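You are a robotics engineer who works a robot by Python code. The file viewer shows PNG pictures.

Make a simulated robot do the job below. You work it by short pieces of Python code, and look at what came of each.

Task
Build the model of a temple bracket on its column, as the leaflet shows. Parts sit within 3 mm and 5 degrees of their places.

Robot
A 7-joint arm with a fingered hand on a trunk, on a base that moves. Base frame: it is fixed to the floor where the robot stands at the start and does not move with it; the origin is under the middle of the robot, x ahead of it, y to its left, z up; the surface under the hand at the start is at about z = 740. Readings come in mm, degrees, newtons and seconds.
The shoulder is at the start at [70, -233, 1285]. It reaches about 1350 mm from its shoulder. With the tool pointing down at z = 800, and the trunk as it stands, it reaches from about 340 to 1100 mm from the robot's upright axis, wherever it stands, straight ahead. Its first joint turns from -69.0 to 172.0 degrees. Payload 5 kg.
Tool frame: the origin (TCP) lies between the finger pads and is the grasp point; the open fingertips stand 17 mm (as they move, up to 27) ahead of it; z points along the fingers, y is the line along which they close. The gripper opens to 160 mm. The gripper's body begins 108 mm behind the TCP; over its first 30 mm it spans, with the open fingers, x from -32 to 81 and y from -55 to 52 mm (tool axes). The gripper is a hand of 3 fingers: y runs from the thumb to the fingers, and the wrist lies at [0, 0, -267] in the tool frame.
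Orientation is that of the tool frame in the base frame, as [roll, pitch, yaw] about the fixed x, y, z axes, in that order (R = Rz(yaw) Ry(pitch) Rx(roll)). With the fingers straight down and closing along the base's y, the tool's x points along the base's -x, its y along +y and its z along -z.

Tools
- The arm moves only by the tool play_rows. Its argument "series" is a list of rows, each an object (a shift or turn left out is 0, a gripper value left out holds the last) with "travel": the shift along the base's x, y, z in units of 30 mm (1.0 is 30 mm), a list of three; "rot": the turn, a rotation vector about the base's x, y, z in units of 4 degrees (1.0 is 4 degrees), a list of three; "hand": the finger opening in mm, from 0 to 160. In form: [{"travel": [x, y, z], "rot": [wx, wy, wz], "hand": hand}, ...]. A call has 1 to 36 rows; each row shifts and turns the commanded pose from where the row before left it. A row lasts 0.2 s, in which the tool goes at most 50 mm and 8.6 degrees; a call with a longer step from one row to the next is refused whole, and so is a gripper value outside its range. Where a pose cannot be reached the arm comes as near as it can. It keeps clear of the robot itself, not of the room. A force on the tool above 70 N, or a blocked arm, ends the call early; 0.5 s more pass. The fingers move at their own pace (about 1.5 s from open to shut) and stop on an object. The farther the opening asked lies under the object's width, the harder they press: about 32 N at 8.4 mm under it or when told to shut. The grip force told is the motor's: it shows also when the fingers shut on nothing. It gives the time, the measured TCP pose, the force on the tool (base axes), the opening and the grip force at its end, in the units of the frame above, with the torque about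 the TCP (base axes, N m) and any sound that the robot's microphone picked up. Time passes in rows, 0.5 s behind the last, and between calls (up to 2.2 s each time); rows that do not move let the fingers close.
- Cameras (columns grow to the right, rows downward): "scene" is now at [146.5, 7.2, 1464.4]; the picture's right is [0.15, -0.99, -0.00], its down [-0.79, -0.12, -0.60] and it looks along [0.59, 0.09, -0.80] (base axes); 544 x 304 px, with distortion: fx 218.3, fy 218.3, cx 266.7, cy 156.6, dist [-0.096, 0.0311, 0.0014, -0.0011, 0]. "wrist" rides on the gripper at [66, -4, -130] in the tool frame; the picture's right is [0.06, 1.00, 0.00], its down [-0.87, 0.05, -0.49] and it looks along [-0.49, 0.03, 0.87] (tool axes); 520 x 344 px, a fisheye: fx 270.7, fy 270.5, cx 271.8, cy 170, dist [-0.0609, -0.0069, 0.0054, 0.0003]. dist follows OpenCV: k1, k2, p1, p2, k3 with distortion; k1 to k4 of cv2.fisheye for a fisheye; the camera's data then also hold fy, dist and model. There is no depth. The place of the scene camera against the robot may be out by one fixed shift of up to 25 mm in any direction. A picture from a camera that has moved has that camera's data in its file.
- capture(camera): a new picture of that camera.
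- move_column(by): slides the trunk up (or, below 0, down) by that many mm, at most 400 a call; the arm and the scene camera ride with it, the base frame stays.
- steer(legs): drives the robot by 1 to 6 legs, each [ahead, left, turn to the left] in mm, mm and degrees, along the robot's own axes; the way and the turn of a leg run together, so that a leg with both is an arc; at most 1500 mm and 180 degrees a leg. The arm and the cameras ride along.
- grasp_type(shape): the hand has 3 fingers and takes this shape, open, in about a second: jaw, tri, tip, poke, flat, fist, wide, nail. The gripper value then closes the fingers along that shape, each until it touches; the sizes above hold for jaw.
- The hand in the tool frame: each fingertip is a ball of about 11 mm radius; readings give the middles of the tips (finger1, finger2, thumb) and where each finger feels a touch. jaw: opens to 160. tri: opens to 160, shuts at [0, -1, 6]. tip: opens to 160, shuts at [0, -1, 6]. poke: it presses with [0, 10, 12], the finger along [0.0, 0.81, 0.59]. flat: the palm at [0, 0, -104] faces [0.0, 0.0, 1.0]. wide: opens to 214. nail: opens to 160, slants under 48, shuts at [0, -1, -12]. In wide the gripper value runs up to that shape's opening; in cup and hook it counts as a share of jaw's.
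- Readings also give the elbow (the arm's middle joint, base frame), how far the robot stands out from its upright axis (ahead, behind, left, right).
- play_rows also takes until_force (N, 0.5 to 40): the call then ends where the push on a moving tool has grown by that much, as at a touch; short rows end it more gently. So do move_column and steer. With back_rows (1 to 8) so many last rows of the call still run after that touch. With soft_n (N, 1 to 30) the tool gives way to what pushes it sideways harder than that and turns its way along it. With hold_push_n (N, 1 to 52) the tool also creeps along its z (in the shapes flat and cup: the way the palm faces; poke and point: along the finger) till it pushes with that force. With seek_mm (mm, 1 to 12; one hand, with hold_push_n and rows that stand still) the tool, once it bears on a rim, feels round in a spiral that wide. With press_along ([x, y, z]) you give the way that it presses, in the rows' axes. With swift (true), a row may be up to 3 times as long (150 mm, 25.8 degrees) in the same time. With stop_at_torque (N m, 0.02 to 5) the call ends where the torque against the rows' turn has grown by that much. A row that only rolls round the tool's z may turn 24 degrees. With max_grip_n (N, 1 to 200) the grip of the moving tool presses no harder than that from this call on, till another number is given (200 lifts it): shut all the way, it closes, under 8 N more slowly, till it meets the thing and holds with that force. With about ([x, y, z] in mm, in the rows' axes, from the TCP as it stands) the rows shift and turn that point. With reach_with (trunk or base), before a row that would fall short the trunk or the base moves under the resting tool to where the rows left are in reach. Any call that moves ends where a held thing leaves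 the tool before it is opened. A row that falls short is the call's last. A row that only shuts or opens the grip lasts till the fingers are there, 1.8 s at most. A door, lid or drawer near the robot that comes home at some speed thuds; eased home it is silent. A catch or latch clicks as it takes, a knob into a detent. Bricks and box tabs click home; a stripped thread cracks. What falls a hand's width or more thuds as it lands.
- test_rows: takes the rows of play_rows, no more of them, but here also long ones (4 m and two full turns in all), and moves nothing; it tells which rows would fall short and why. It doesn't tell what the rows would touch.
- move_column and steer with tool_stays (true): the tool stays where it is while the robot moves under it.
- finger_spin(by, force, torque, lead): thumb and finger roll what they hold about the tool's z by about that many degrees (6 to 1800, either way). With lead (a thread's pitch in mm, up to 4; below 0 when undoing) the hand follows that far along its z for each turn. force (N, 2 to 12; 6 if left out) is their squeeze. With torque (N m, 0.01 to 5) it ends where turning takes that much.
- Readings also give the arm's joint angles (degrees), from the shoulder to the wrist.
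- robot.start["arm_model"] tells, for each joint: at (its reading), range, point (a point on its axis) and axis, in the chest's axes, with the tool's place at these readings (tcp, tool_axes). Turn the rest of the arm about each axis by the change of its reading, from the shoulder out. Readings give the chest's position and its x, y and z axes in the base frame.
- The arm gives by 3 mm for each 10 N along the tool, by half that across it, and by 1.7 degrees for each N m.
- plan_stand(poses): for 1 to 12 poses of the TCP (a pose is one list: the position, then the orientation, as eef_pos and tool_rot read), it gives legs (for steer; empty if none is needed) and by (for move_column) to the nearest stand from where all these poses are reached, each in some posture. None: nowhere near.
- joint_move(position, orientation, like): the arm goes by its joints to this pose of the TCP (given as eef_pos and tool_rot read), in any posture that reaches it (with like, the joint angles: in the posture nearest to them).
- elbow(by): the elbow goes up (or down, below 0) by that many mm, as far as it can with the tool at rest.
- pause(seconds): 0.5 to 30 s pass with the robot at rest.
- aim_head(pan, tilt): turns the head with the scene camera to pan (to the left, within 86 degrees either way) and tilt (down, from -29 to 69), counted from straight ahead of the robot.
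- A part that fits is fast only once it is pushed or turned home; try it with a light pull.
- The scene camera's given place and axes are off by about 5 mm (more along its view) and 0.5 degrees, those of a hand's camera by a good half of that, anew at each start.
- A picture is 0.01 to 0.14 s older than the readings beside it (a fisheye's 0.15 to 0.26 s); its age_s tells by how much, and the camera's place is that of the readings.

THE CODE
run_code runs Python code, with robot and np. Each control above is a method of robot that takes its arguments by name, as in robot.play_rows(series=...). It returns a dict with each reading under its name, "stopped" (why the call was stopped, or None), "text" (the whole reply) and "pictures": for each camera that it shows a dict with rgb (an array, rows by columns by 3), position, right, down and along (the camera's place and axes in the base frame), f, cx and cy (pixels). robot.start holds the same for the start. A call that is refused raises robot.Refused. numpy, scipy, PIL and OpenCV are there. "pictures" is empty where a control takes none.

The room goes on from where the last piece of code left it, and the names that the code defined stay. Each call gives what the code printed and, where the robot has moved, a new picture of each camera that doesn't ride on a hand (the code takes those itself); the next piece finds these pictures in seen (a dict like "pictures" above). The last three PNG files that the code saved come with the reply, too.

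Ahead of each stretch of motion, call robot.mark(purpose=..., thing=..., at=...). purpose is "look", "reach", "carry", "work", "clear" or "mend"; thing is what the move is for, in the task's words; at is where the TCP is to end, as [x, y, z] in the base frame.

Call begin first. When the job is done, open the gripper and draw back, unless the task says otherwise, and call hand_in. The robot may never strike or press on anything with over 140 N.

Request:
begin()

```text
The code runs in /workdir/runs/start0.
time: 0.0
eef_pos: [650.0, -245.2, 1039.9]
tool_rot: [179.9, 0.0, 180.0]
wrist_force: [-0.1, -0.3, -0.3]
moment: [-0.01, 0.01, -0.04]
width: 159.6
finger_force: 0.1
shape: jaw
fingertips: [[14.9, 89.9, 7.5], [-14.4, 89.9, 6.5], [0.7, -91.9, 5.6]]
joint angles: [113.4, 47.1, -105.4, 120.9, -83.8, 14.3, 72.5]
elbow: [451.0, -620.3, 1440.5]
trunk travel left (down, up): [-675.0, 265.0]
robot x, y, heading: [0.6, -0.1, -0.1]
stands out: [705.0, 280.0, 280.0, 714.0]
chest position: [6.0, -5.5, 1283.9]
chest axes: [[1.0, 0.0, -0.0041], [0.0, 1.0, 0.0043], [0.0041, -0.0043, 1.0]]
head pan, tilt: [8.5, 52.9]
at 0 s; pictures: scene
```

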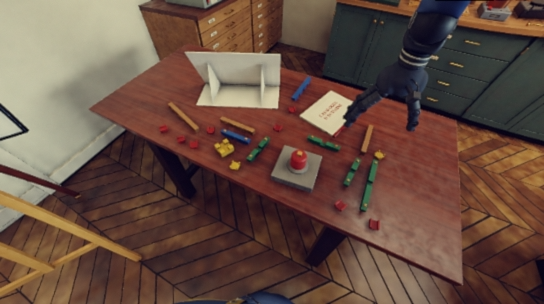

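```python
import numpy as np, cv2
from PIL import Image
print(robot.start.keys())
for k,v in robot.start.items():
    if k!='pictures': print(k, v)
s=robot.capture(camera='scene'); w=robot.capture(camera='wrist')
print(s.keys())
ps=s['pictures']['scene']; pw=w['pictures']['wrist']
for p in (ps,pw):
    print({k:v for k,v in p.items() if k!='rgb'})
def save(img,name,sc=3):
    im=Image.fromarray(img); im=im.resize((int(im.width*sc),int(im.height*sc)),Image.BICUBIC); im.save(name)
save(ps['rgb'],'s0.png',3); save(pw['rgb'],'w0.png',3)
```

```text
dict_keys(['stopped', 'text', 'time', 'eef_pos', 'tool_rot', 'wrist_force', 'moment', 'width', 'finger_force', 'shape', 'fingertips', 'joint angles', 'elbow', 'trunk travel left (down, up)', 'robot x, y, heading', 'stands out', 'chest position', 'chest axes', 'head pan, tilt', 'pictures', 'arm_model'])
stopped None
text time: 0.0
eef_pos: [650.0, -245.2, 1039.9]
tool_rot: [179.9, 0.0, 180.0]
wrist_force: [-0.1, -0.3, -0.3]
moment: [-0.01, 0.01, -0.04]
width: 159.6
finger_force: 0.1
shape: jaw
fingertips: [[14.9, 89.9, 7.5], [-14.4, 89.9, 6.5], [0.7, -91.9, 5.6]]
joint angles: [113.4, 47.1, -105.4, 120.9, -83.8, 14.3, 72.5]
elbow: [451.0, -620.3, 1440.5]
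trunk travel left (down, up): [-675.0, 265.0]
robot x, y, heading: [0.6, -0.1, -0.1]
stands out: [705.0, 280.0, 280.0, 714.0]
chest position: [6.0, -5.5, 1283.9]
chest axes: [[1.0, 0.0, -0.0041], [0.0, 1.0, 0.0043], [0.0041, -0.0043, 1.0]]
head pan, tilt: [8.5, 52.9]
time 0.0
eef_pos [650.0, -245.2, 1039.9]
tool_rot [179.9, 0.0, 180.0]
wrist_force [-0.1, -0.3, -0.3]
moment [-0.01, 0.01, -0.04]
width 159.6
finger_force 0.1
shape jaw
fingertips [[14.9, 89.9, 7.5], [-14.4, 89.9, 6.5], [0.7, -91.9, 5.6]]
joint angles [113.4, 47.1, -105.4, 120.9, -83.8, 14.3, 72.5]
elbow [451.0, -620.3, 1440.5]
trunk travel left (down, up) [-675.0, 265.0]
robot x, y, heading [0.6, -0.1, -0.1]
stands out [705.0, 280.0, 280.0, 714.0]
chest position [6.0, -5.5, 1283.9]
chest axes [[1.0, 0.0, -0.0041], [0.0, 1.0, 0.0043], [0.0041, -0.0043, 1.0]]
head pan, tilt [8.5, 52.9]
arm_model {'at': [113.37, 47.06, -105.35, 120.86, -83.79, 14.3, 72.45], 'range': [[-66.0, 170.0], [-23.0, 147.0], [-147.0, 147.0], [2.0, 144.0], [-84.0, 84.0], [-115.0, 115.0], [-172.0, 172.0]], 'point': [[64.7, -139.8, 1.4], [64.7, -227.7, 1.8], [169.9, -350.9, 48.3], [443.7, -613.4, 158.1], [616.7, -226.1, 121.3], [639.6, -233.8, 30.3], [640.0, -234.2, -24.7]], 'axis': [[0.0, -1.0, 0.0043], [0.4004, -0.0039, -0.9163], [0.6242, -0.7309, 0.2759], [-0.2086, 0.1844, 0.9605], [0.9221, -0.2903, 0.256], [0.3016, 0.9534, -0.005], [0.0074, -0.0076, -0.9999]], 'slides': [False, False, False, False, False, False, False], 'tcp': [641.5, -235.8, -236.5], 'tool_axes': [[-1.0, 0.0, -0.0074], [0.0001, 1.0, -0.0076], [0.0074, -0.0076, -0.9999]]}
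dict_keys(['stopped', 'text', 'taken', 'pictures'])
{'position': array([ 146.5,    7.2, 1464.4]), 'right': array([ 0.1474, -0.9891, -0.0048]), 'down': array([-0.7915, -0.115 , -0.6003]), 'along': array([ 0.5932,  0.0923, -0.7998]), 'f': 218.3, 'cx': 266.7, 'cy': 156.6, 'fy': 218.3, 'dist': array([-0.096 ,  0.0311,  0.0014, -0.0011,  0.    ]), 'model': 'radial', 'age_s': 0.02}
{'position': array([ 583.5, -247.5, 1170.3]), 'right': array([-0.0632,  0.998 ,  0.0012]), 'down': array([0.8694, 0.0545, 0.491 ]), 'along': array([ 0.4899,  0.0321, -0.8712]), 'f': 270.7, 'cx': 271.8, 'cy': 170.0, 'fy': 270.5, 'dist': array([-0.0609, -0.0069,  0.0054,  0.0003]), 'model': 'fisheye', 'age_s': 0.236}
at 0 s; pictures: s0.png, w0.png
```

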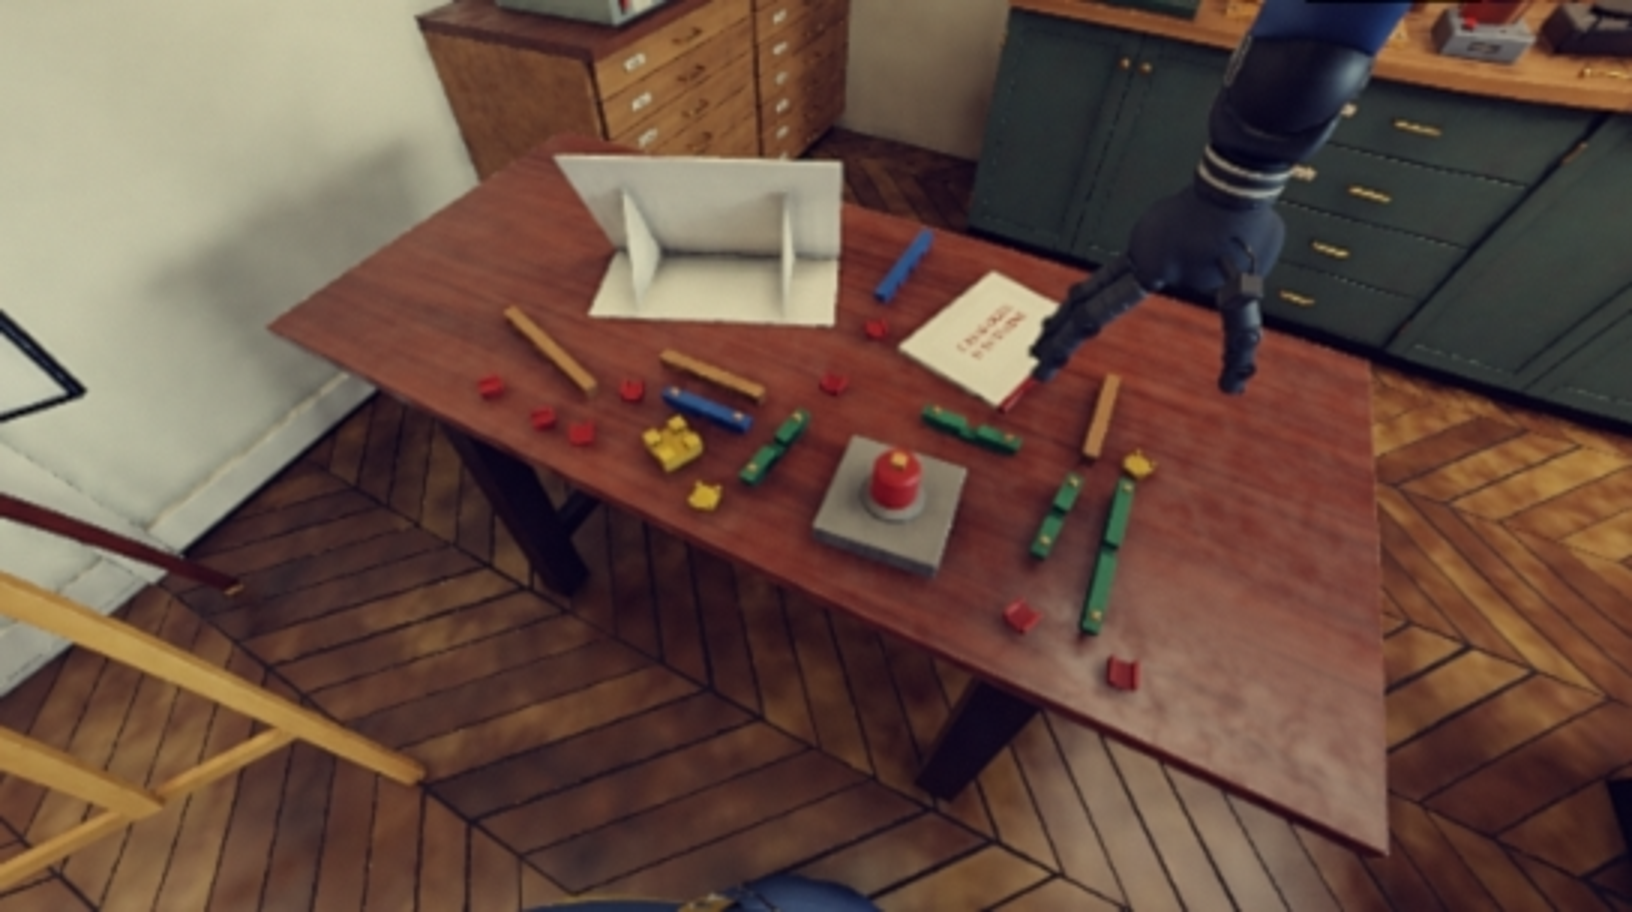

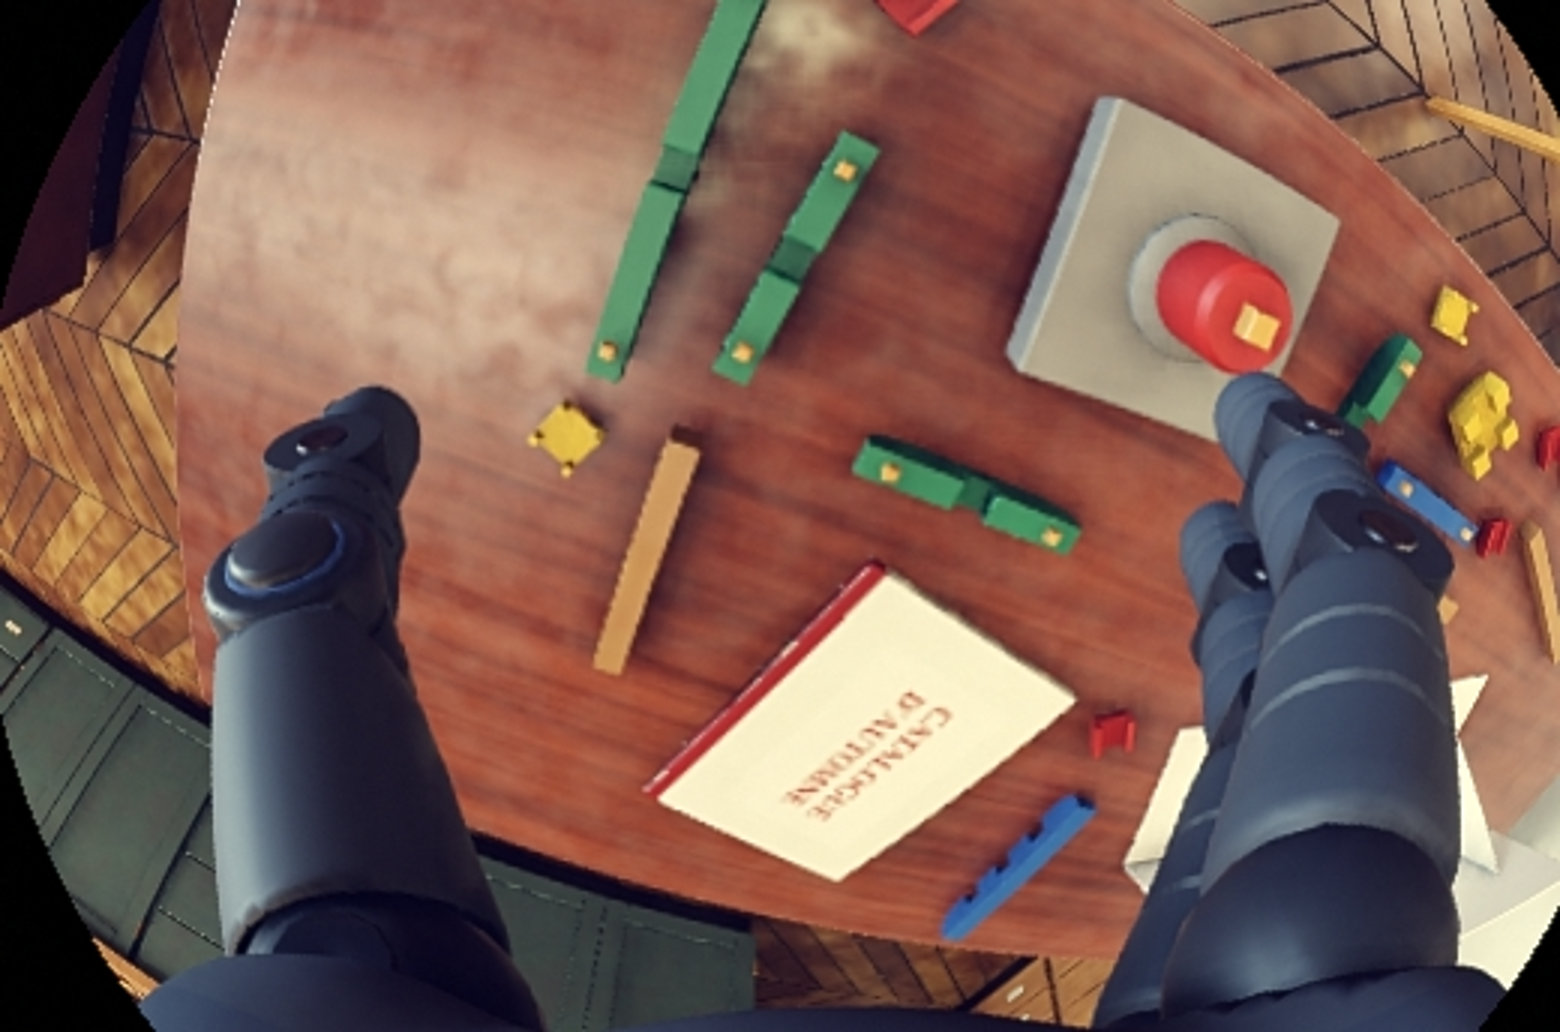

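```python
from scipy.spatial.transform import Rotation as Rot
def ray(p,u,v):
    uv=np.array([[[u,v]]],float)
    K=np.array([[p['f'],0,p['cx']],[0,p['fy'],p['cy']],[0,0,1]])
    if p['model']=='fisheye':
        x=(u-p['cx'])/p['f']; y=(v-p['cy'])/p['fy']; td=np.hypot(x,y); th=td; k=p['dist']
        for _ in range(20):
            f=th*(1+k[0]*th**2+k[1]*th**4+k[2]*th**6+k[3]*th**8)-td
            df=1+3*k[0]*th**2+5*k[1]*th**4+7*k[2]*th**6+9*k[3]*th**8
            th-=f/df
        c=np.array([np.sin(th)*x/max(td,1e-9),np.sin(th)*y/max(td,1e-9),np.cos(th)])
    else:
        q=cv2.undistortPointsIter(uv,K,np.array(p['dist']),None,None,(3,50,1e-9))[0,0]; c=np.array([q[0],q[1],1.])
    d=c[0]*p['right']+c[1]*p['down']+c[2]*p['along']
    return d/np.linalg.norm(d)
def hit(p,u,v,z=740):
    d=ray(p,u,v); return p['position']+d*(z-p['position'][2])/d[2]
def proj(p,P):
    P=np.atleast_2d(np.array(P,float))-p['position']
    c=np.stack([P@p['right'],P@p['down'],P@p['along']],-1)
    k=p['dist']
    if p['model']=='fisheye':
        r=np.hypot(c[:,0],c[:,1]); th=np.arctan2(r,c[:,2])
        td=th*(1+k[0]*th**2+k[1]*th**4+k[2]*th**6+k[3]*th**8)
        s=td/np.maximum(r,1e-9); x=c[:,0]*s; y=c[:,1]*s
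    else:
        a=c[:,0]/c[:,2]; b=c[:,1]/c[:,2]; r2=a*a+b*b
        g=1+k[0]*r2+k[1]*r2**2+k[4]*r2**3
        x=a*g+2*k[2]*a*b+k[3]*(r2+2*a*a); y=b*g+k[2]*(r2+2*b*b)+2*k[3]*a*b
    return np.stack([x*p['f']+p['cx'],y*p['fy']+p['cy']],-1)
def tri(obs):
    A=np.zeros((3,3)); b=np.zeros(3)
    for p,u,v in obs:
        d=ray(p,u,v); M=np.eye(3)-np.outer(d,d); A+=M; b+=M@p['position']
    X=np.linalg.solve(A,b)
    return X,[np.round(proj(p,X)[0]-[u,v],1) for p,u,v in obs]
np.set_printoptions(precision=1,suppress=True,linewidth=160)
def S(u,v): return ((u+.5)/3-.5,(v+.5)/3-.5)
for n,(u,v) in dict(tNL=(270,327),tNR=(1388,855),tFR=(1368,362),tFL=(570,135),stNL=(590,316),stNR=(834,324),stFR=(838,258),stFL=(612,252),plinthNL=(813,538),plinthNR=(932,578)).items():
    print(n,hit(ps,*S(u,v)))
for n,(u,v) in dict(topL=(555,156),topR=(841,162)).items():
    for z in (850,900,950): print(n,hit(ps,*S(u,v),z))
print('col',tri([(ps,*S(899,459)),(pw,*S(1258,328))]))
print('peg',tri([(ps,*S(1075,481)),(pw,*S(742,352))]))
print('peg',tri([(ps,*S(1046,539)),(pw,*S(845,170))]))
print('peg',tri([(ps,*S(1010,437)),(pw,*S(890,472))]))
print('peg',tri([(ps,*S(935,410)),(pw,*S(1053,537))]))
def ortho(p,x0,x1,y0,y1,z=740,res=1.0):
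    xs=np.arange(x1,x0,-res); ys=np.arange(y1,y0,-res)
    X,Y=np.meshgrid(xs,ys,indexing='ij')
    uv=proj(p,np.stack([X.ravel(),Y.ravel(),np.full(X.size,z)],-1)).reshape(*X.shape,2).astype(np.float32)
    return cv2.remap(p['rgb'],uv[...,0],uv[...,1],cv2.INTER_CUBIC)
def grid(img,x0,x1,y0,y1,res,step=100):
    img=img.copy()
    for x in np.arange(np.ceil(x0/step)*step,x1,step):
        r=int(round((x1-x)/res)); cv2.line(img,(0,r),(img.shape[1],r),(255,255,255),1); cv2.putText(img,str(int(x)),(2,r-2),0,.45,(255,255,0),1)
    for y in np.arange(np.ceil(y0/step)*step,y1,step):
        c=int(round((y1-y)/res)); cv2.line(img,(c,0),(c,img.shape[0]),(255,255,255),1); cv2.putText(img,str(int(y)),(c+2,12),0,.45,(255,255,0),1)
    return img
b=(200,1400,-700,1100)
save(grid(ortho(ps,*b,750,1.2),*b,1.2),'o.png',1)
```

```text
tNL [ 866.7 1076.1  740. ]
tNR [ 291.3 -567.2  740. ]
tFR [1051.7 -826.5  740. ]
tFL [1600.2  786.4  740. ]
stNL [960.7 498.3 740. ]
stNR [995.7  81.5 740. ]
stFR [1182.5   95.7  740. ]
stFL [1146.1  522.2  740. ]
plinthNL [579.2  59.7 740. ]
plinthNR [543.1 -94.  740. ]
topL [1292.   664.6  850. ]
topL [1198.8  611.1  900. ]
topL [1105.6  557.6  950. ]
topR [1331.8  110.6  850. ]
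topR [1235.3  102.2  900. ]
topR [1138.8   93.8  950. ]
col (array([653.6, -33.2, 835. ]), [array([-0.6, -1.2]), array([-1.8, -3. ])])
peg (array([ 722.5, -283.2,  742.8]), [array([-1. , -0.8]), array([-2.3, -1.9])])
peg (array([ 617.2, -233.7,  748.8]), [array([-1. , -0.7]), array([-2.3, -1.7])])
peg (array([ 786.5, -194.9,  749. ]), [array([-0.8, -1.2]), array([-2. , -2.8])])
peg (array([823.2, -86.8, 749.8]), [array([-0.5, -1.3]), array([-1.4, -3. ])])
at 0 s; pictures: o.png
```

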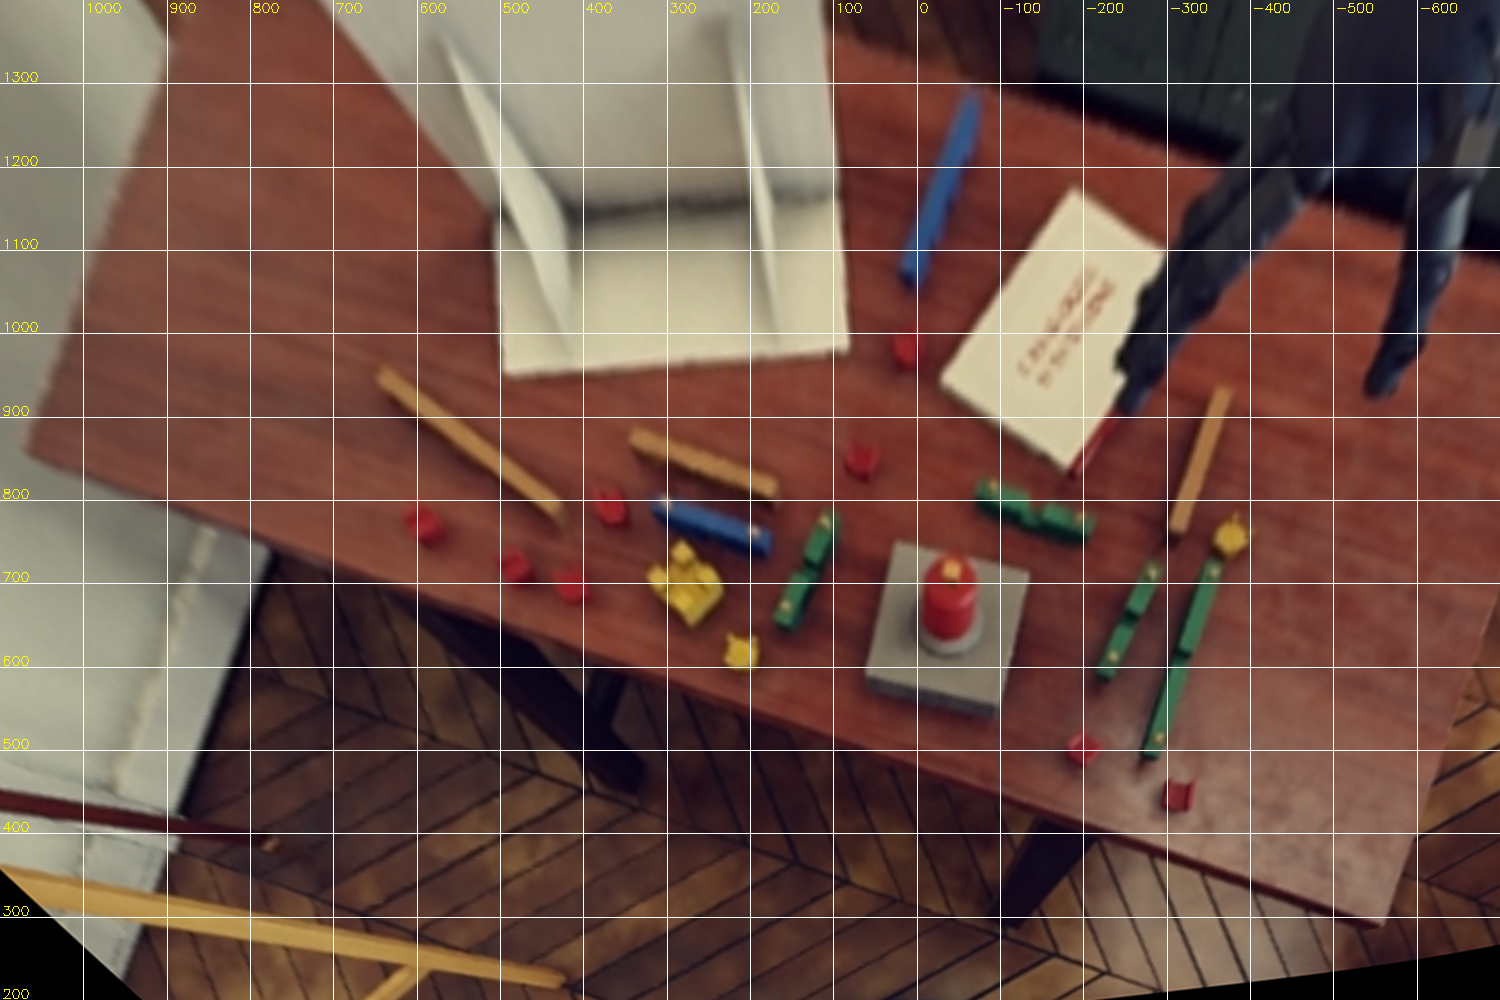

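```python
b=(-400,1400,-1000,1400)
im=grid(ortho(ps,*b,0,2.),*b,2.,200)
def topx(x,y,b,res): return (int((b[3]-y)/res),int((b[1]-x)/res))
T=[(866.7,1076.1),(291.3,-567.2),(1051.7,-826.5),(1600,786)]
for i in range(4): cv2.line(im,topx(*T[i],b,2),topx(*T[(i+1)%4],b,2),(255,0,0),1)
cv2.circle(im,topx(0,0,b,2),140,(0,255,0),1)
save(im,'o.png',1)
def Rm(rpy): return Rot.from_euler('xyz',rpy,degrees=True).as_matrix()
def rpy(R): return Rot.from_matrix(R).as_euler('xyz',degrees=True)
CAMP=np.array([66,-4,-130.])
def Rdown(yaw,tilt=0):
    # tool x horizontal at heading yaw, z down; tilt>0 leans z toward -x_tool (camera looks more level)
    return Rot.from_euler('z',yaw,degrees=True).as_matrix()@np.diag([1,-1,-1.])@Rot.from_euler('y',-tilt,degrees=True).as_matrix()
for cam,yaw,tilt in [((1320,300,1120),5,20),((1300,280,1130),5,15),((1280,200,1130),-20,15),((1250,100,1130),-45,15)]:
    R=Rdown(yaw,tilt); tcp=np.array(cam)-R@CAMP
    print(cam,tcp,rpy(R),R[:,2])
    r=robot.plan_stand(poses=[list(tcp)+list(rpy(R))]); print(r['text'])
```

```text
(1320, 300, 1120) [1214.3  286.7 1020.4] [180.  20.   5.] [-0.3 -0.  -0.9]
legs: [[450.0, 225.0, 0.0]]
by: 0.0
(1300, 280, 1130) [1203.3  267.5 1021.5] [180.  15.   5.] [-0.3 -0.  -1. ]
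legs: [[450.0, 150.0, 0.0]]
by: 0.0
(1280, 200, 1130) [1187.1  229.6 1021.5] [180.  15. -20.] [-0.2  0.1 -1. ]
legs: [[375.0, 150.0, 0.0]]
by: 0.0
(1250, 100, 1130) [1178.3  166.  1021.5] [180.  15. -45.] [-0.2  0.2 -1. ]
legs: [[300.0, 225.0, 0.0]]
by: 0.0
at 0 s; pictures: scene, o.png
```

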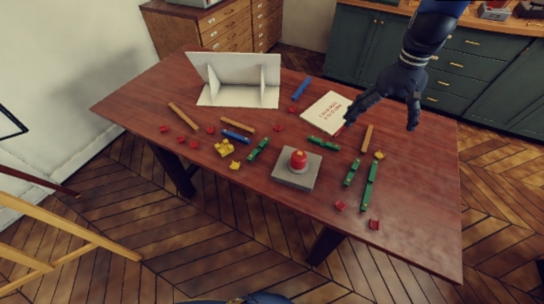

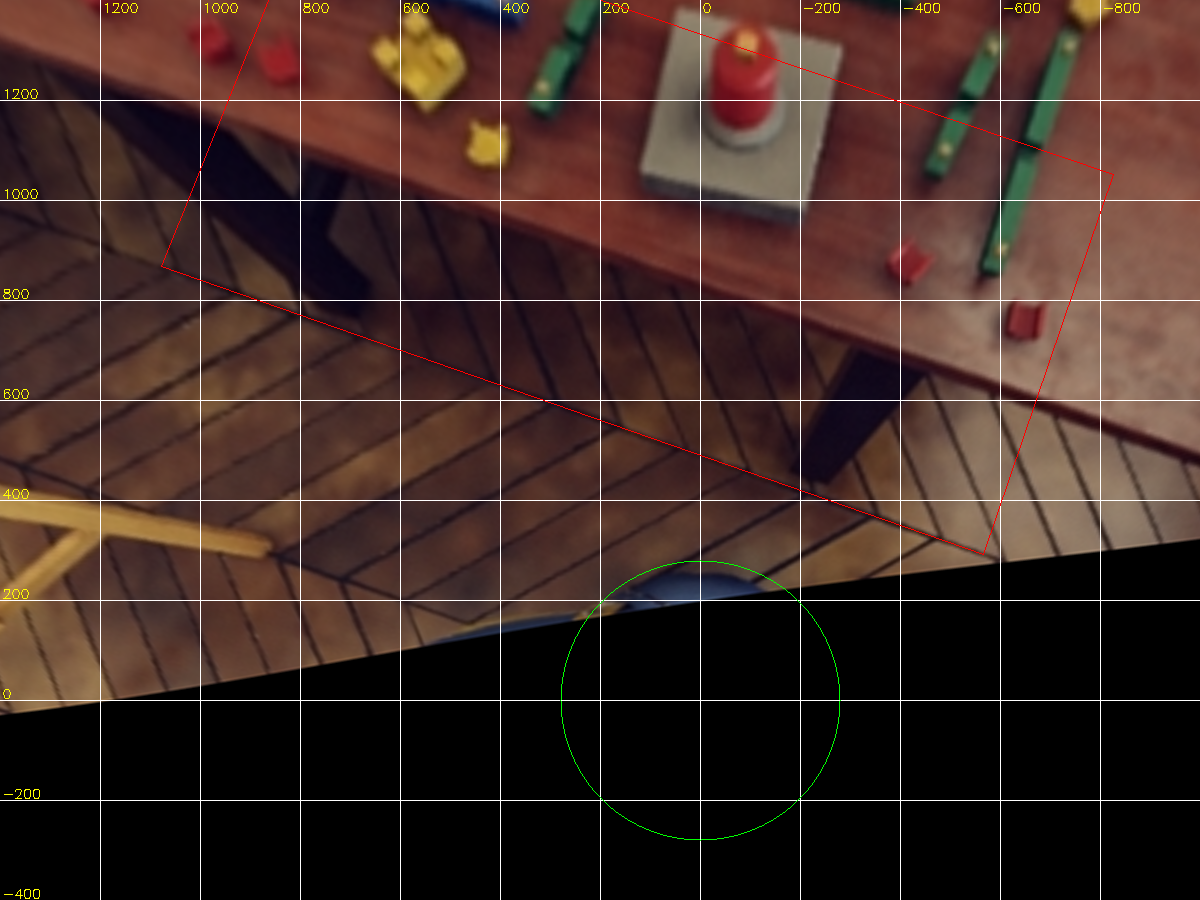

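```python
from scipy.optimize import least_squares
AM=robot.start['arm_model']; Q0=np.array(AM['at']); PT=np.array(AM['point']); AX=np.array(AM['axis']); AX/=np.linalg.norm(AX,axis=1)[:,None]; RG=np.array(AM['range'])
def fk(q):
    R=np.eye(3); t=np.zeros(3); pts=[]
    for i in range(7):
        pts.append(R@PT[i]+t)
        Ri=Rot.from_rotvec(AX[i]*np.radians(q[i]-Q0[i])).as_matrix()
        t=t+R@(PT[i]-Ri@PT[i]); R=R@Ri
    return R@np.array(AM['tcp'])+t, R@np.array(AM['tool_axes']).T, np.array(pts)
def Rz(a): return Rot.from_euler('z',a,degrees=True).as_matrix()
def ik(P,R,base=(0,0,0),zc=1284,q0=None,m=4):
    B=Rz(base[2]); c=np.array([base[0],base[1],zc])+B@np.array([6,-5,0])
    Pc=B.T@(np.array(P)-c); Rc=B.T@R
    q0=Q0 if q0 is None else q0
    lo,hi=RG[:,0]+m,RG[:,1]-m
    def f(q):
        p,r,_=fk(q); return np.r_[p-Pc,300*Rot.from_matrix(r@Rc.T).as_rotvec(),0.01*(q-q0)]
    s=least_squares(f,np.clip(q0,lo+.1,hi-.1),bounds=(lo,hi),max_nfev=60)
    return s.x,np.linalg.norm(s.fun[:6])
for base in [(300,380,0),(280,330,10),(260,260,20),(300,380,15),(230,180,20)]:
    print('base',base,'edge gap',462-(base[0]*.944-base[1]*.33))
    for cam,yaw,tilt in [((1320,300,1120),5,20),((1300,280,1130),5,15),((1280,200,1130),-20,15)]:
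        R=Rdown(yaw,tilt); tcp=np.array(cam)-R@CAMP
        q,e=ik(tcp,R,base); print('  ',cam,q,round(e,1))
    for P in [(650,-35,850),(450,-310,750),(770,590,750),(1170,-30,750),(850,-340,750)]:
        out=[]
        for yaw in (70,115,160,205,250):
            q,e=ik(P,Rdown(yaw),base); out.append((yaw,int(e),int(q[6])))
        print('  ',P,out)
```

```text
base (300, 380, 0) edge gap 304.20000000000005
   (1320, 300, 1120) [ 104.7    3.  -143.    39.8  -80.    67.   168. ] 211.3
   (1300, 280, 1130) [ 105.2    4.4 -143.    40.3  -80.    66.6  168. ] 207.4
   (1280, 200, 1130) [ 118.8   12.8 -143.    73.2  -56.4   54.3 -102.6] 0.0
   (650, -35, 850) [(70, 50, 164), (115, 50, 119), (160, 50, 74), (205, 50, 29), (250, 50, -15)]
   (450, -310, 750) [(70, 0, 106), (115, 0, 61), (160, 0, 16), (205, 0, -27), (250, 0, -72)]
   (770, 590, 750) [(70, 168, 167), (115, 27, 167), (160, 0, 132), (205, 0, 87), (250, 0, 43)]
   (1170, -30, 750) [(70, 0, 142), (115, 0, 99), (160, 0, 56), (205, 0, 12), (250, 0, -30)]
   (850, -340, 750) [(70, 0, 123), (115, 0, 78), (160, 0, 33), (205, 0, -10), (250, 0, -55)]
base (280, 330, 10) edge gap 306.58000000000004
   (1320, 300, 1120) [ 111.6    9.1 -143.    55.4  -80.    59.1 -143.3] 3.8
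   (1300, 280, 1130) [ 116.6   14.2 -143.    67.6  -68.    53.  -130.5] 0.0
   (1280, 200, 1130) [ 118.7   23.  -140.6   75.3  -62.4   49.8 -102.4] 0.0
   (650, -35, 850) [(70, 73, 167), (115, 73, 122), (160, 73, 77), (205, 73, 32), (250, 73, -12)]
   (450, -310, 750) [(70, 0, 108), (115, 0, 63), (160, 0, 18), (205, 0, -26), (250, 0, -70)]
   (770, 590, 750) [(70, 173, 167), (115, 35, 167), (160, 0, 134), (205, 0, 90), (250, 0, 46)]
   (1170, -30, 750) [(70, 0, 147), (115, 0, 103), (160, 0, 60), (205, 0, 17), (250, 0, -26)]
   (850, -340, 750) [(70, 0, 127), (115, 0, 82), (160, 0, 37), (205, 0, -7), (250, 0, -52)]
base (260, 260, 20) edge gap 302.36
   (1320, 300, 1120) [ 112.2   17.  -143.    56.9  -80.    57.4 -139. ] 4.0
   (1300, 280, 1130) [ 117.    21.9 -143.    68.4  -70.1   50.9 -127.8] 0.0
   (1280, 200, 1130) [ 120.6   30.2 -143.    77.3  -62.1   48.4  -97.9] 0.0
   (650, -35, 850) [(70, 99, 167), (115, 97, 130), (160, 97, 85), (205, 97, 40), (250, 97, -4)]
   (450, -310, 750) [(70, 0, 113), (115, 0, 67), (160, 0, 22), (205, 0, -22), (250, 0, -67)]
   (770, 590, 750) [(70, 175, 167), (115, 40, 167), (160, 0, 135), (205, 0, 91), (250, 0, 47)]
   (1170, -30, 750) [(70, 0, 153), (115, 0, 109), (160, 0, 65), (205, 0, 22), (250, 0, -20)]
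   (850, -340, 750) [(70, 0, 132), (115, 0, 87), (160, 0, 42), (205, 0, -2), (250, 0, -46)]
base (300, 380, 15) edge gap 304.20000000000005
   (1320, 300, 1120) [ 116.1   21.9 -143.    67.8  -77.    53.2 -138.4] 0.0
   (1300, 280, 1130) [ 120.3   26.8 -143.    77.4  -69.4   46.6 -129.8] 0.0
   (1280, 200, 1130) [ 123.    34.6 -143.    83.3  -64.3   45.1 -103.4] 0.0
   (650, -35, 850) [(70, 70, 154), (115, 70, 109), (160, 70, 64), (205, 70, 19), (250, 70, -25)]
   (450, -310, 750) [(70, 0, 105), (115, 0, 55), (160, 0, 10), (205, 0, -34), (250, 0, -78)]
   (770, 590, 750) [(70, 176, 167), (115, 52, 167), (160, 0, 140), (205, 0, 95), (250, 0, 50)]
   (1170, -30, 750) [(70, 0, 145), (115, 0, 101), (160, 0, 57), (205, 0, 14), (250, 0, -29)]
   (850, -340, 750) [(70, 0, 118), (115, 0, 73), (160, 0, 29), (205, 0, -15), (250, 0, -59)]
base (230, 180, 20) edge gap 304.28000000000003
   (1320, 300, 1120) [ 108.8   10.  -143.    47.2  -80.    60.5 -138.8] 21.1
   (1300, 280, 1130) [ 111.5   12.4 -143.    53.4  -75.6   56.8 -133.6] 0.0
   (1280, 200, 1130) [ 116.9   21.8 -143.    67.9  -60.9   53.5  -96.5] 0.0
   (650, -35, 850) [(70, 116, 167), (115, 90, 148), (160, 90, 103), (205, 90, 58), (250, 90, 13)]
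   (450, -310, 750) [(70, 27, 121), (115, 27, 76), (160, 27, 31), (205, 27, -13), (250, 27, -58)]
   (770, 590, 750) [(70, 164, 167), (115, 18, 167), (160, 0, 130), (205, 0, 86), (250, 0, 43)]
   (1170, -30, 750) [(70, 0, 156), (115, 0, 112), (160, 0, 69), (205, 0, 26), (250, 0, -15)]
   (850, -340, 750) [(70, 0, 142), (115, 0, 97), (160, 0, 52), (205, 0, 7), (250, 0, -36)]
at 0 s; pictures: none, as the robot has not moved
```

```python
PICS={'s0':ps,'w0':pw}
def show(r,keys=('stopped','time','eef_pos','tool_rot','wrist_force','moment','width','finger_force','joint angles','robot x, y, heading','chest position')):
    print(' | '.join(f"{k}: {r.get(k)}" for k in keys))
    for l in r['text'].split('\n'):
        if not any(l.startswith(k) for k in ('time','eef_pos','tool_rot','wrist_force','moment','width','finger_force','shape','fingertips','joint','elbow','trunk','robot x','stands','chest','head')): print('  >',l)
def cap(name,cam='wrist'):
    PICS[name]=robot.capture(camera=cam)['pictures'][cam]; return PICS[name]
robot.mark(purpose='look',thing='leaflet',at=[953,222,1040])
a,l,_=Rz(-5)@np.array([270,350,0])
last=robot.steer(legs=[[float(a),float(l),10]]); show(last)
save(cap('s1','scene')['rgb'],'s.png'); save(cap('w1')['rgb'],'w.png')
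print(PICS['s1']['position'])
```

```text
stopped: None | time: 3.1 | eef_pos: [949.8, 215.9, 1039.5] | tool_rot: [180.0, -0.2, -170.3] | wrist_force: [0.0, -0.7, 0.6] | moment: [0.01, 0.02, 0.0] | width: 159.7 | finger_force: 0.0 | joint angles: [113.3, 47.1, -105.4, 120.8, -83.8, 14.4, 72.4] | robot x, y, heading: [265.7, 346.2, 9.5] | chest position: [274.6, 344.5, 1284.4]
[ 411.6  380.4 1464.3]
at 3 s; pictures: scene, s.png, w.png
```

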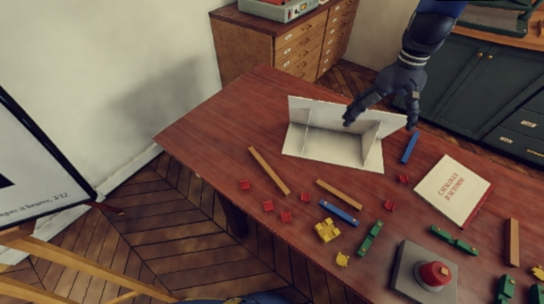

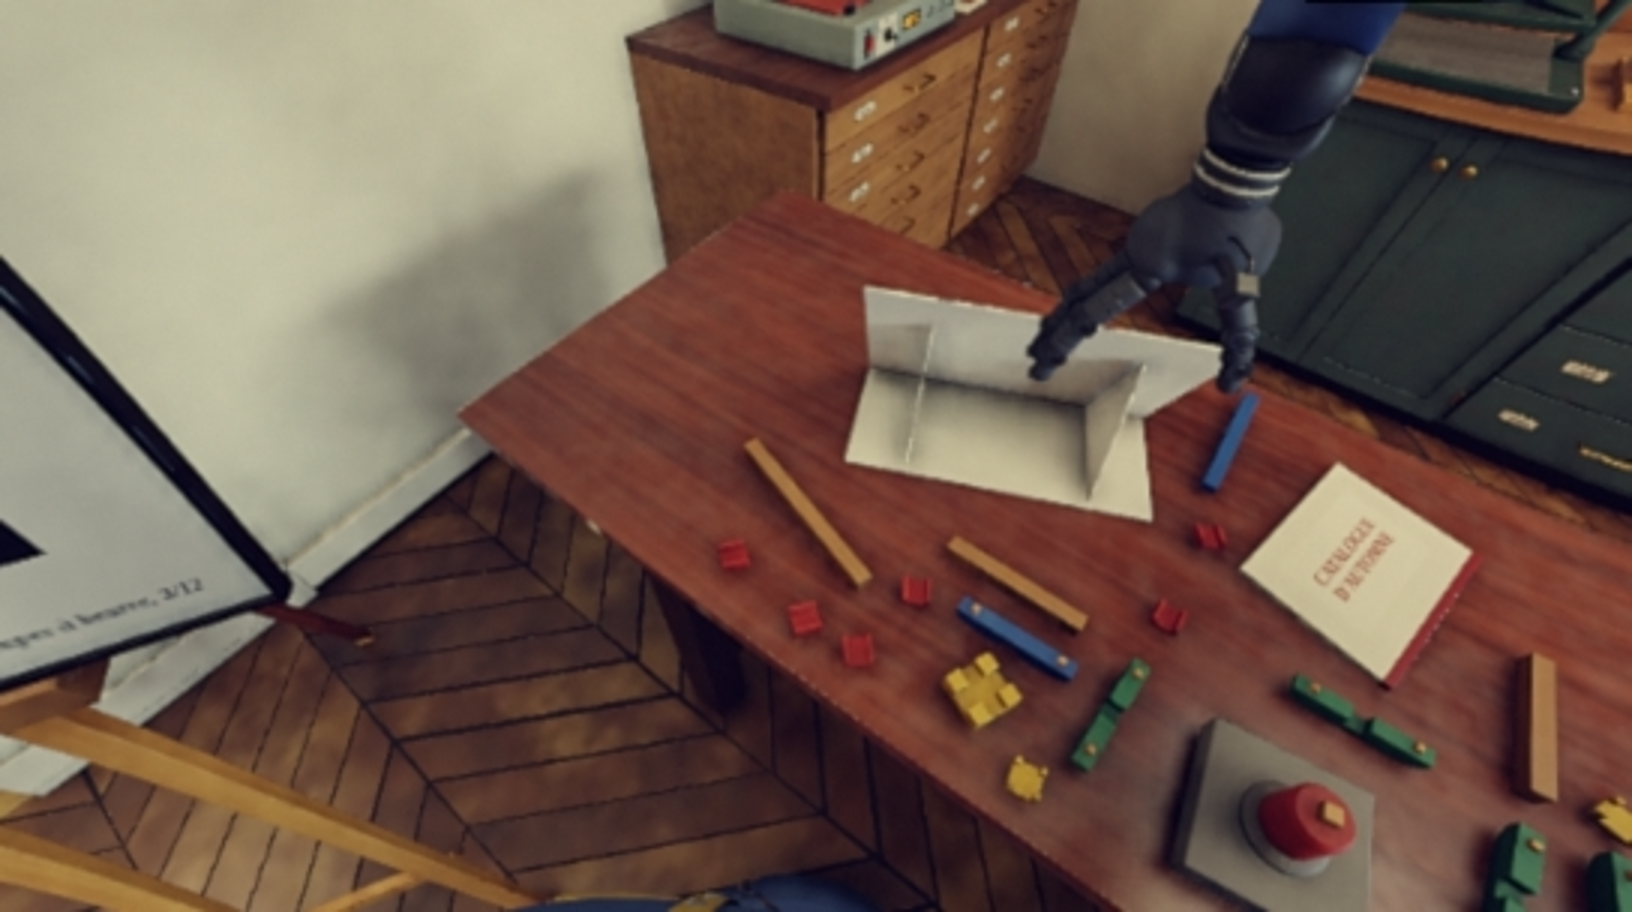

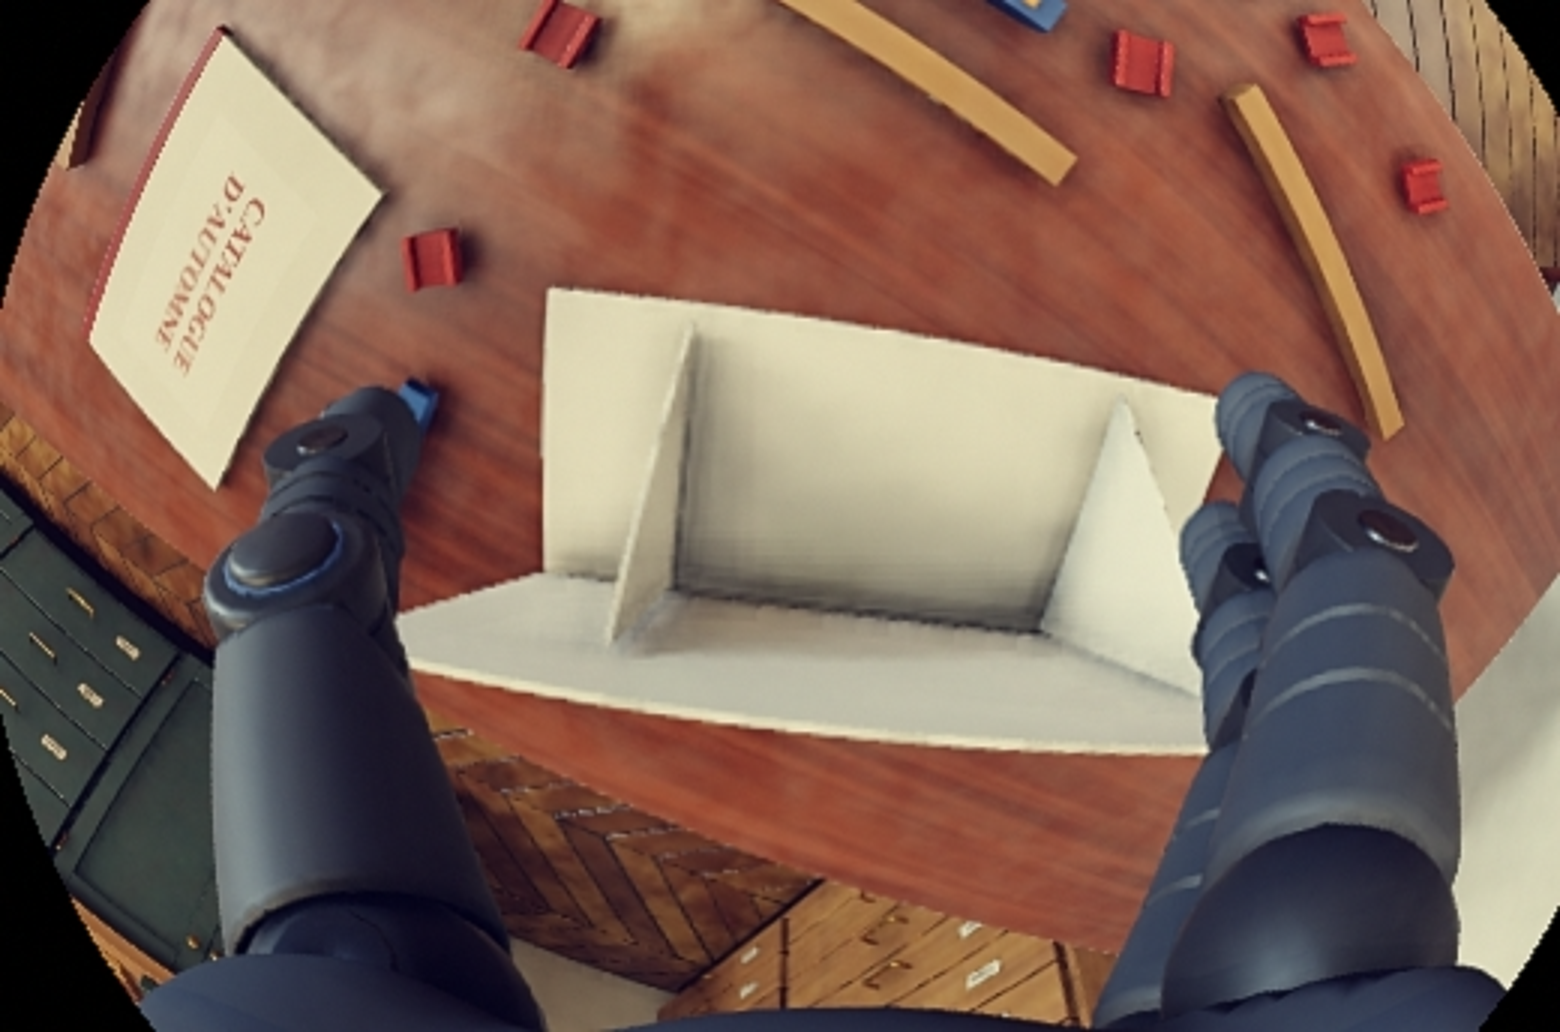

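```python
s1=PICS['s1']; w1=PICS['w1']
TL,e=tri([(ps,*S(555,156)),(s1,*S(865,287))]); print(TL,e)
print(tri([(ps,*S(590,316)),(s1,*S(846,460))]), tri([(ps,*S(834,324)),(s1,*S(1152,521))]), hit(w1,*S(548,288),742))
print(tri([(ps,*S(841,162)),(s1,*S(1226,348))]))
print(hit(w1,*S(545,572),742),hit(w1,*S(800,728),TL[2]),hit(w1,*S(1150,752),TL[2]))
from scipy.spatial.transform import Slerp
def cur(): return np.array(last['eef_pos'],float),Rm(last['tool_rot'])
def rows_from(poses,hands=None,start=None):
    p0,R0=cur() if start is None else start; rows=[]
    for i,(p,R) in enumerate(poses):
        row={'travel':[float(x) for x in (np.array(p)-p0)/30],'rot':[float(x) for x in np.degrees(Rot.from_matrix(R@R0.T).as_rotvec())/4]}
        if hands is not None and hands[i] is not None: row['hand']=float(hands[i])
        rows.append(row); p0,R0=np.array(p),R
    return rows
def path(way,v=40,w=7.5,blend=40,start=None,ease=True):
    # way: list of (pos,R); corners rounded; returns poses, one per row
    p0,R0=cur() if start is None else start
    P=[p0]+[np.array(a[0],float) for a in way]; Rs=[R0]+[a[1] for a in way]
    c=[0]
    for i in range(1,len(P)):
        c.append(c[-1]+max(np.linalg.norm(P[i]-P[i-1])/v,np.degrees(Rot.from_matrix(Rs[i]@Rs[i-1].T).magnitude())/w,1e-3))
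    c=np.array(c); sl=Slerp(c,Rot.from_matrix(np.array(Rs))); P=np.array(P)
    def pos(t):
        for i in range(1,len(P)-1):
            l0=np.linalg.norm(P[i]-P[i-1]); l1=np.linalg.norm(P[i+1]-P[i])
            if l0<1e-6 or l1<1e-6: continue
            h0=min(blend/l0,.5)*(c[i]-c[i-1]); h1=min(blend/l1,.5)*(c[i+1]-c[i]); h=min(h0,h1)
            if h>0 and abs(t-c[i])<h:
                a=lin(c[i]-h); b_=lin(c[i]+h); s=(t-c[i]+h)/(2*h)
                return (1-s)**2*a+2*s*(1-s)*P[i]+s*s*b_
        return lin(t)
    def lin(t): return np.array([np.interp(t,c,P[:,k]) for k in range(3)])
    if ease and c[-1]>1.5:
        n=int(np.ceil(c[-1]+1)); wts=np.ones(n); wts[0]=wts[-1]=.5
    else:
        n=max(1,int(np.ceil(c[-1]-1e-6))); wts=np.ones(n)
    ts=np.minimum(np.cumsum(wts)/wts.sum()*c[-1],c[-1])
    return [(pos(t),sl(t).as_matrix()) for t in ts]
R=Rdown(5,15); tcp=np.array((1300,290,1130))-R@CAMP
way=[((1020,235,1090),Rdown(250)),((1120,260,1090),Rdown(310,5)),(tcp,R)]
poses=path(way); rows=rows_from(poses); print(len(rows),tcp)
print(robot.test_rows(series=rows)['text'])
```

```text
[1010.3  502.9 1001.2] [array([ 0., -0.]), array([-0.,  0.])]
(array([964.7, 499.7, 737.6]), [array([ 0.1, -0.2]), array([-0.2,  0.2])]) (array([988.8,  81.2, 745.2]), [array([-0.1,  0.1]), array([ 0.1, -0.1])]) [1015.    79.9  742. ]
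(array([1077.1,   89.8,  978.1]), [array([-0.3,  0.8]), array([ 0.8, -0.9])])
[1206.3   94.6  742. ] [1050.1  237.2 1001.2] [1041.8  352.5 1001.2]
25 [1203.3  277.5 1021.5]
every row is in reach
fingertips at the last pose, as now bent (base frame): [[1223.0, 190.0, 1014.0], [1195.0, 188.0, 1022.0], [1193.0, 370.0, 1018.0]]
at 3 s; pictures: scene
```

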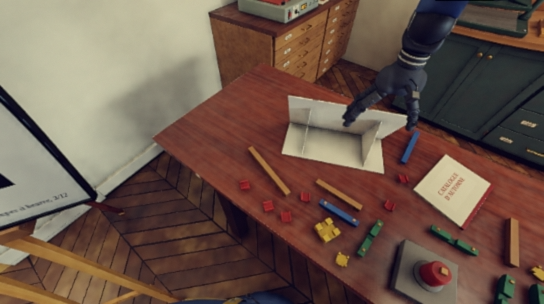

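```python
robot.mark(purpose='look',thing='leaflet',at=[float(x) for x in tcp])
last=robot.play_rows(series=rows); show(last)
save(cap('w2')['rgb'][::-1,::-1],'w.png')
```

```text
stopped: None | time: 9.1 | eef_pos: [1202.0, 280.2, 1023.8] | tool_rot: [179.9, 15.2, 4.9] | wrist_force: [0.0, -0.3, 0.2] | moment: [-0.02, -0.02, -0.02] | width: 159.7 | finger_force: 0.1 | joint angles: [117.1, 13.2, -143.7, 66.1, -68.9, 53.9, -131.9] | robot x, y, heading: [265.5, 345.9, 9.5] | chest position: [276.1, 344.9, 1282.7]
at 9 s; pictures: scene, w.png
```

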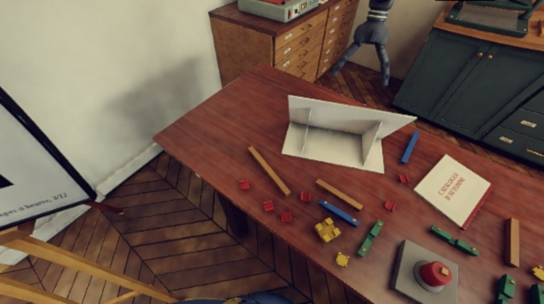

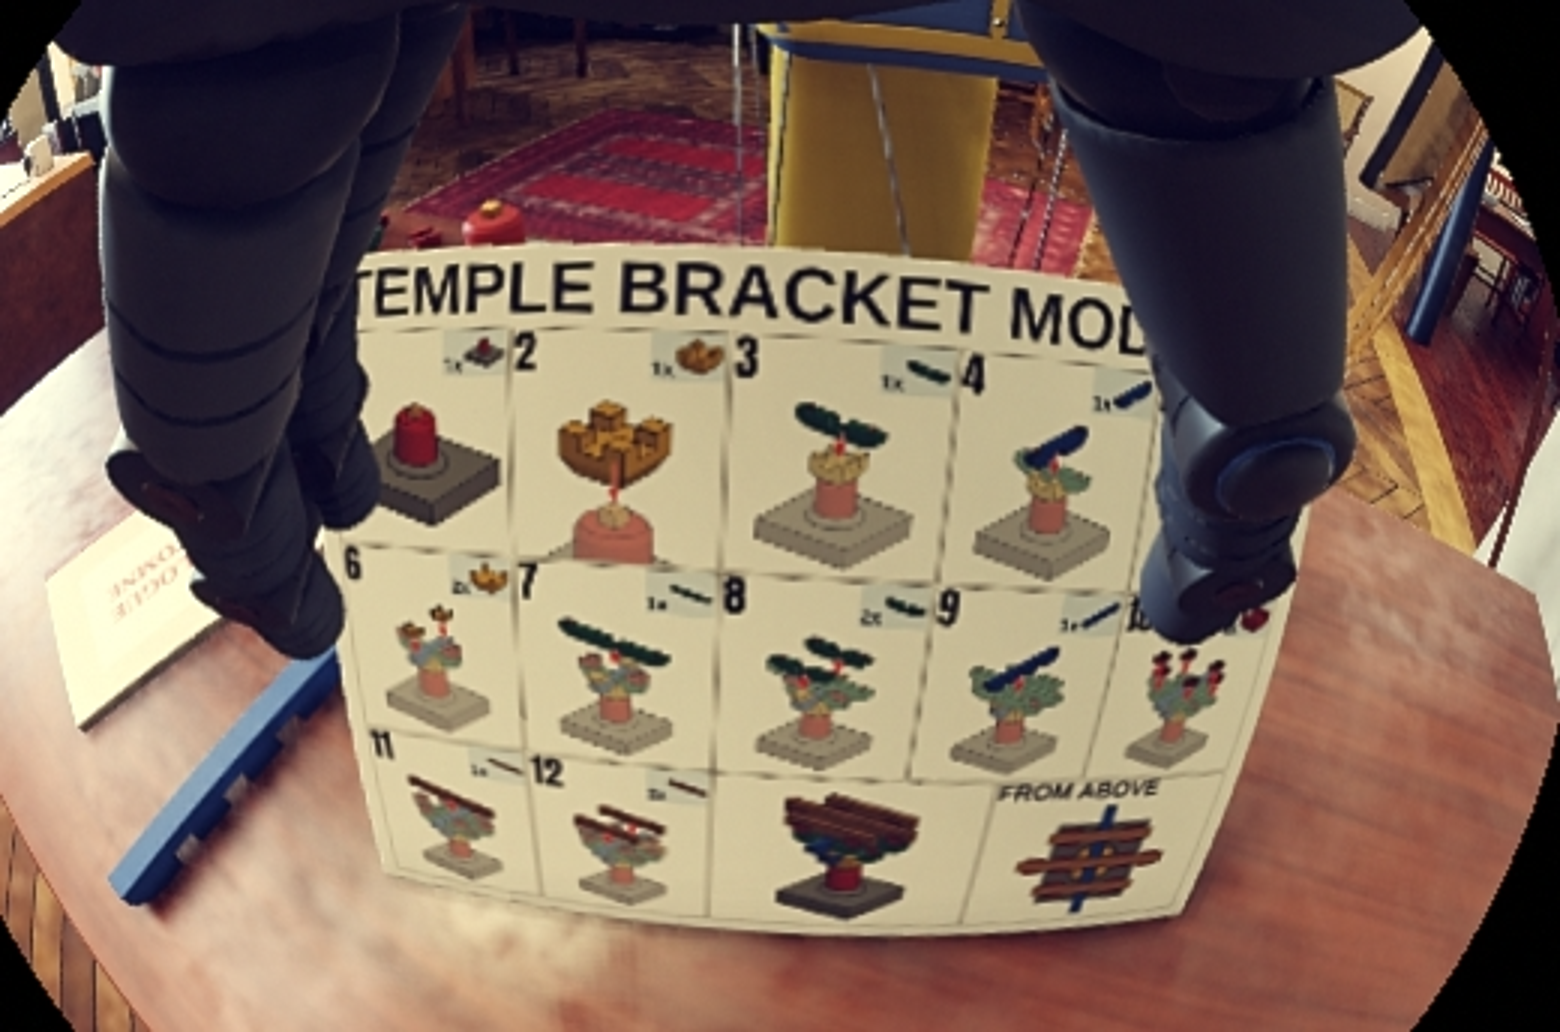

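```python
w2=PICS['w2']
def F(u,v): 
    a,b=S(u,v); return 519-a,343-b
BL=hit(w2,*F(383,876),743); BR=hit(w2,*F(1183,915),743); print(BL,BR,np.linalg.norm(BL-BR))
ex=(BR-BL)/np.linalg.norm(BR-BL); nh=np.cross(ex,[0,0,1]); print(nh)
ey=np.array([0,0,1])*np.sin(np.radians(60))-nh*np.cos(np.radians(60))
def plane_img(p,o,ex,ey,a0,a1,b0,b1,res):
    A,B=np.meshgrid(np.arange(a0,a1,res),np.arange(b1,b0,-res))
    P=o+A.reshape(-1,1)*ex+B.reshape(-1,1)*ey
    uv=proj(p,P).reshape(*A.shape,2).astype(np.float32)
    return cv2.remap(p['rgb'],uv[...,0],uv[...,1],cv2.INTER_LANCZOS4)
save(plane_img(w2,BL,ex,ey,-10,430,-10,310,.28),'l.png',1)
```

```text
[1209.7   94.7  743. ] [1178.7  521.5  743. ] 427.85667313169284
[ 1.   0.1 -0. ]
at 9 s; pictures: l.png
```

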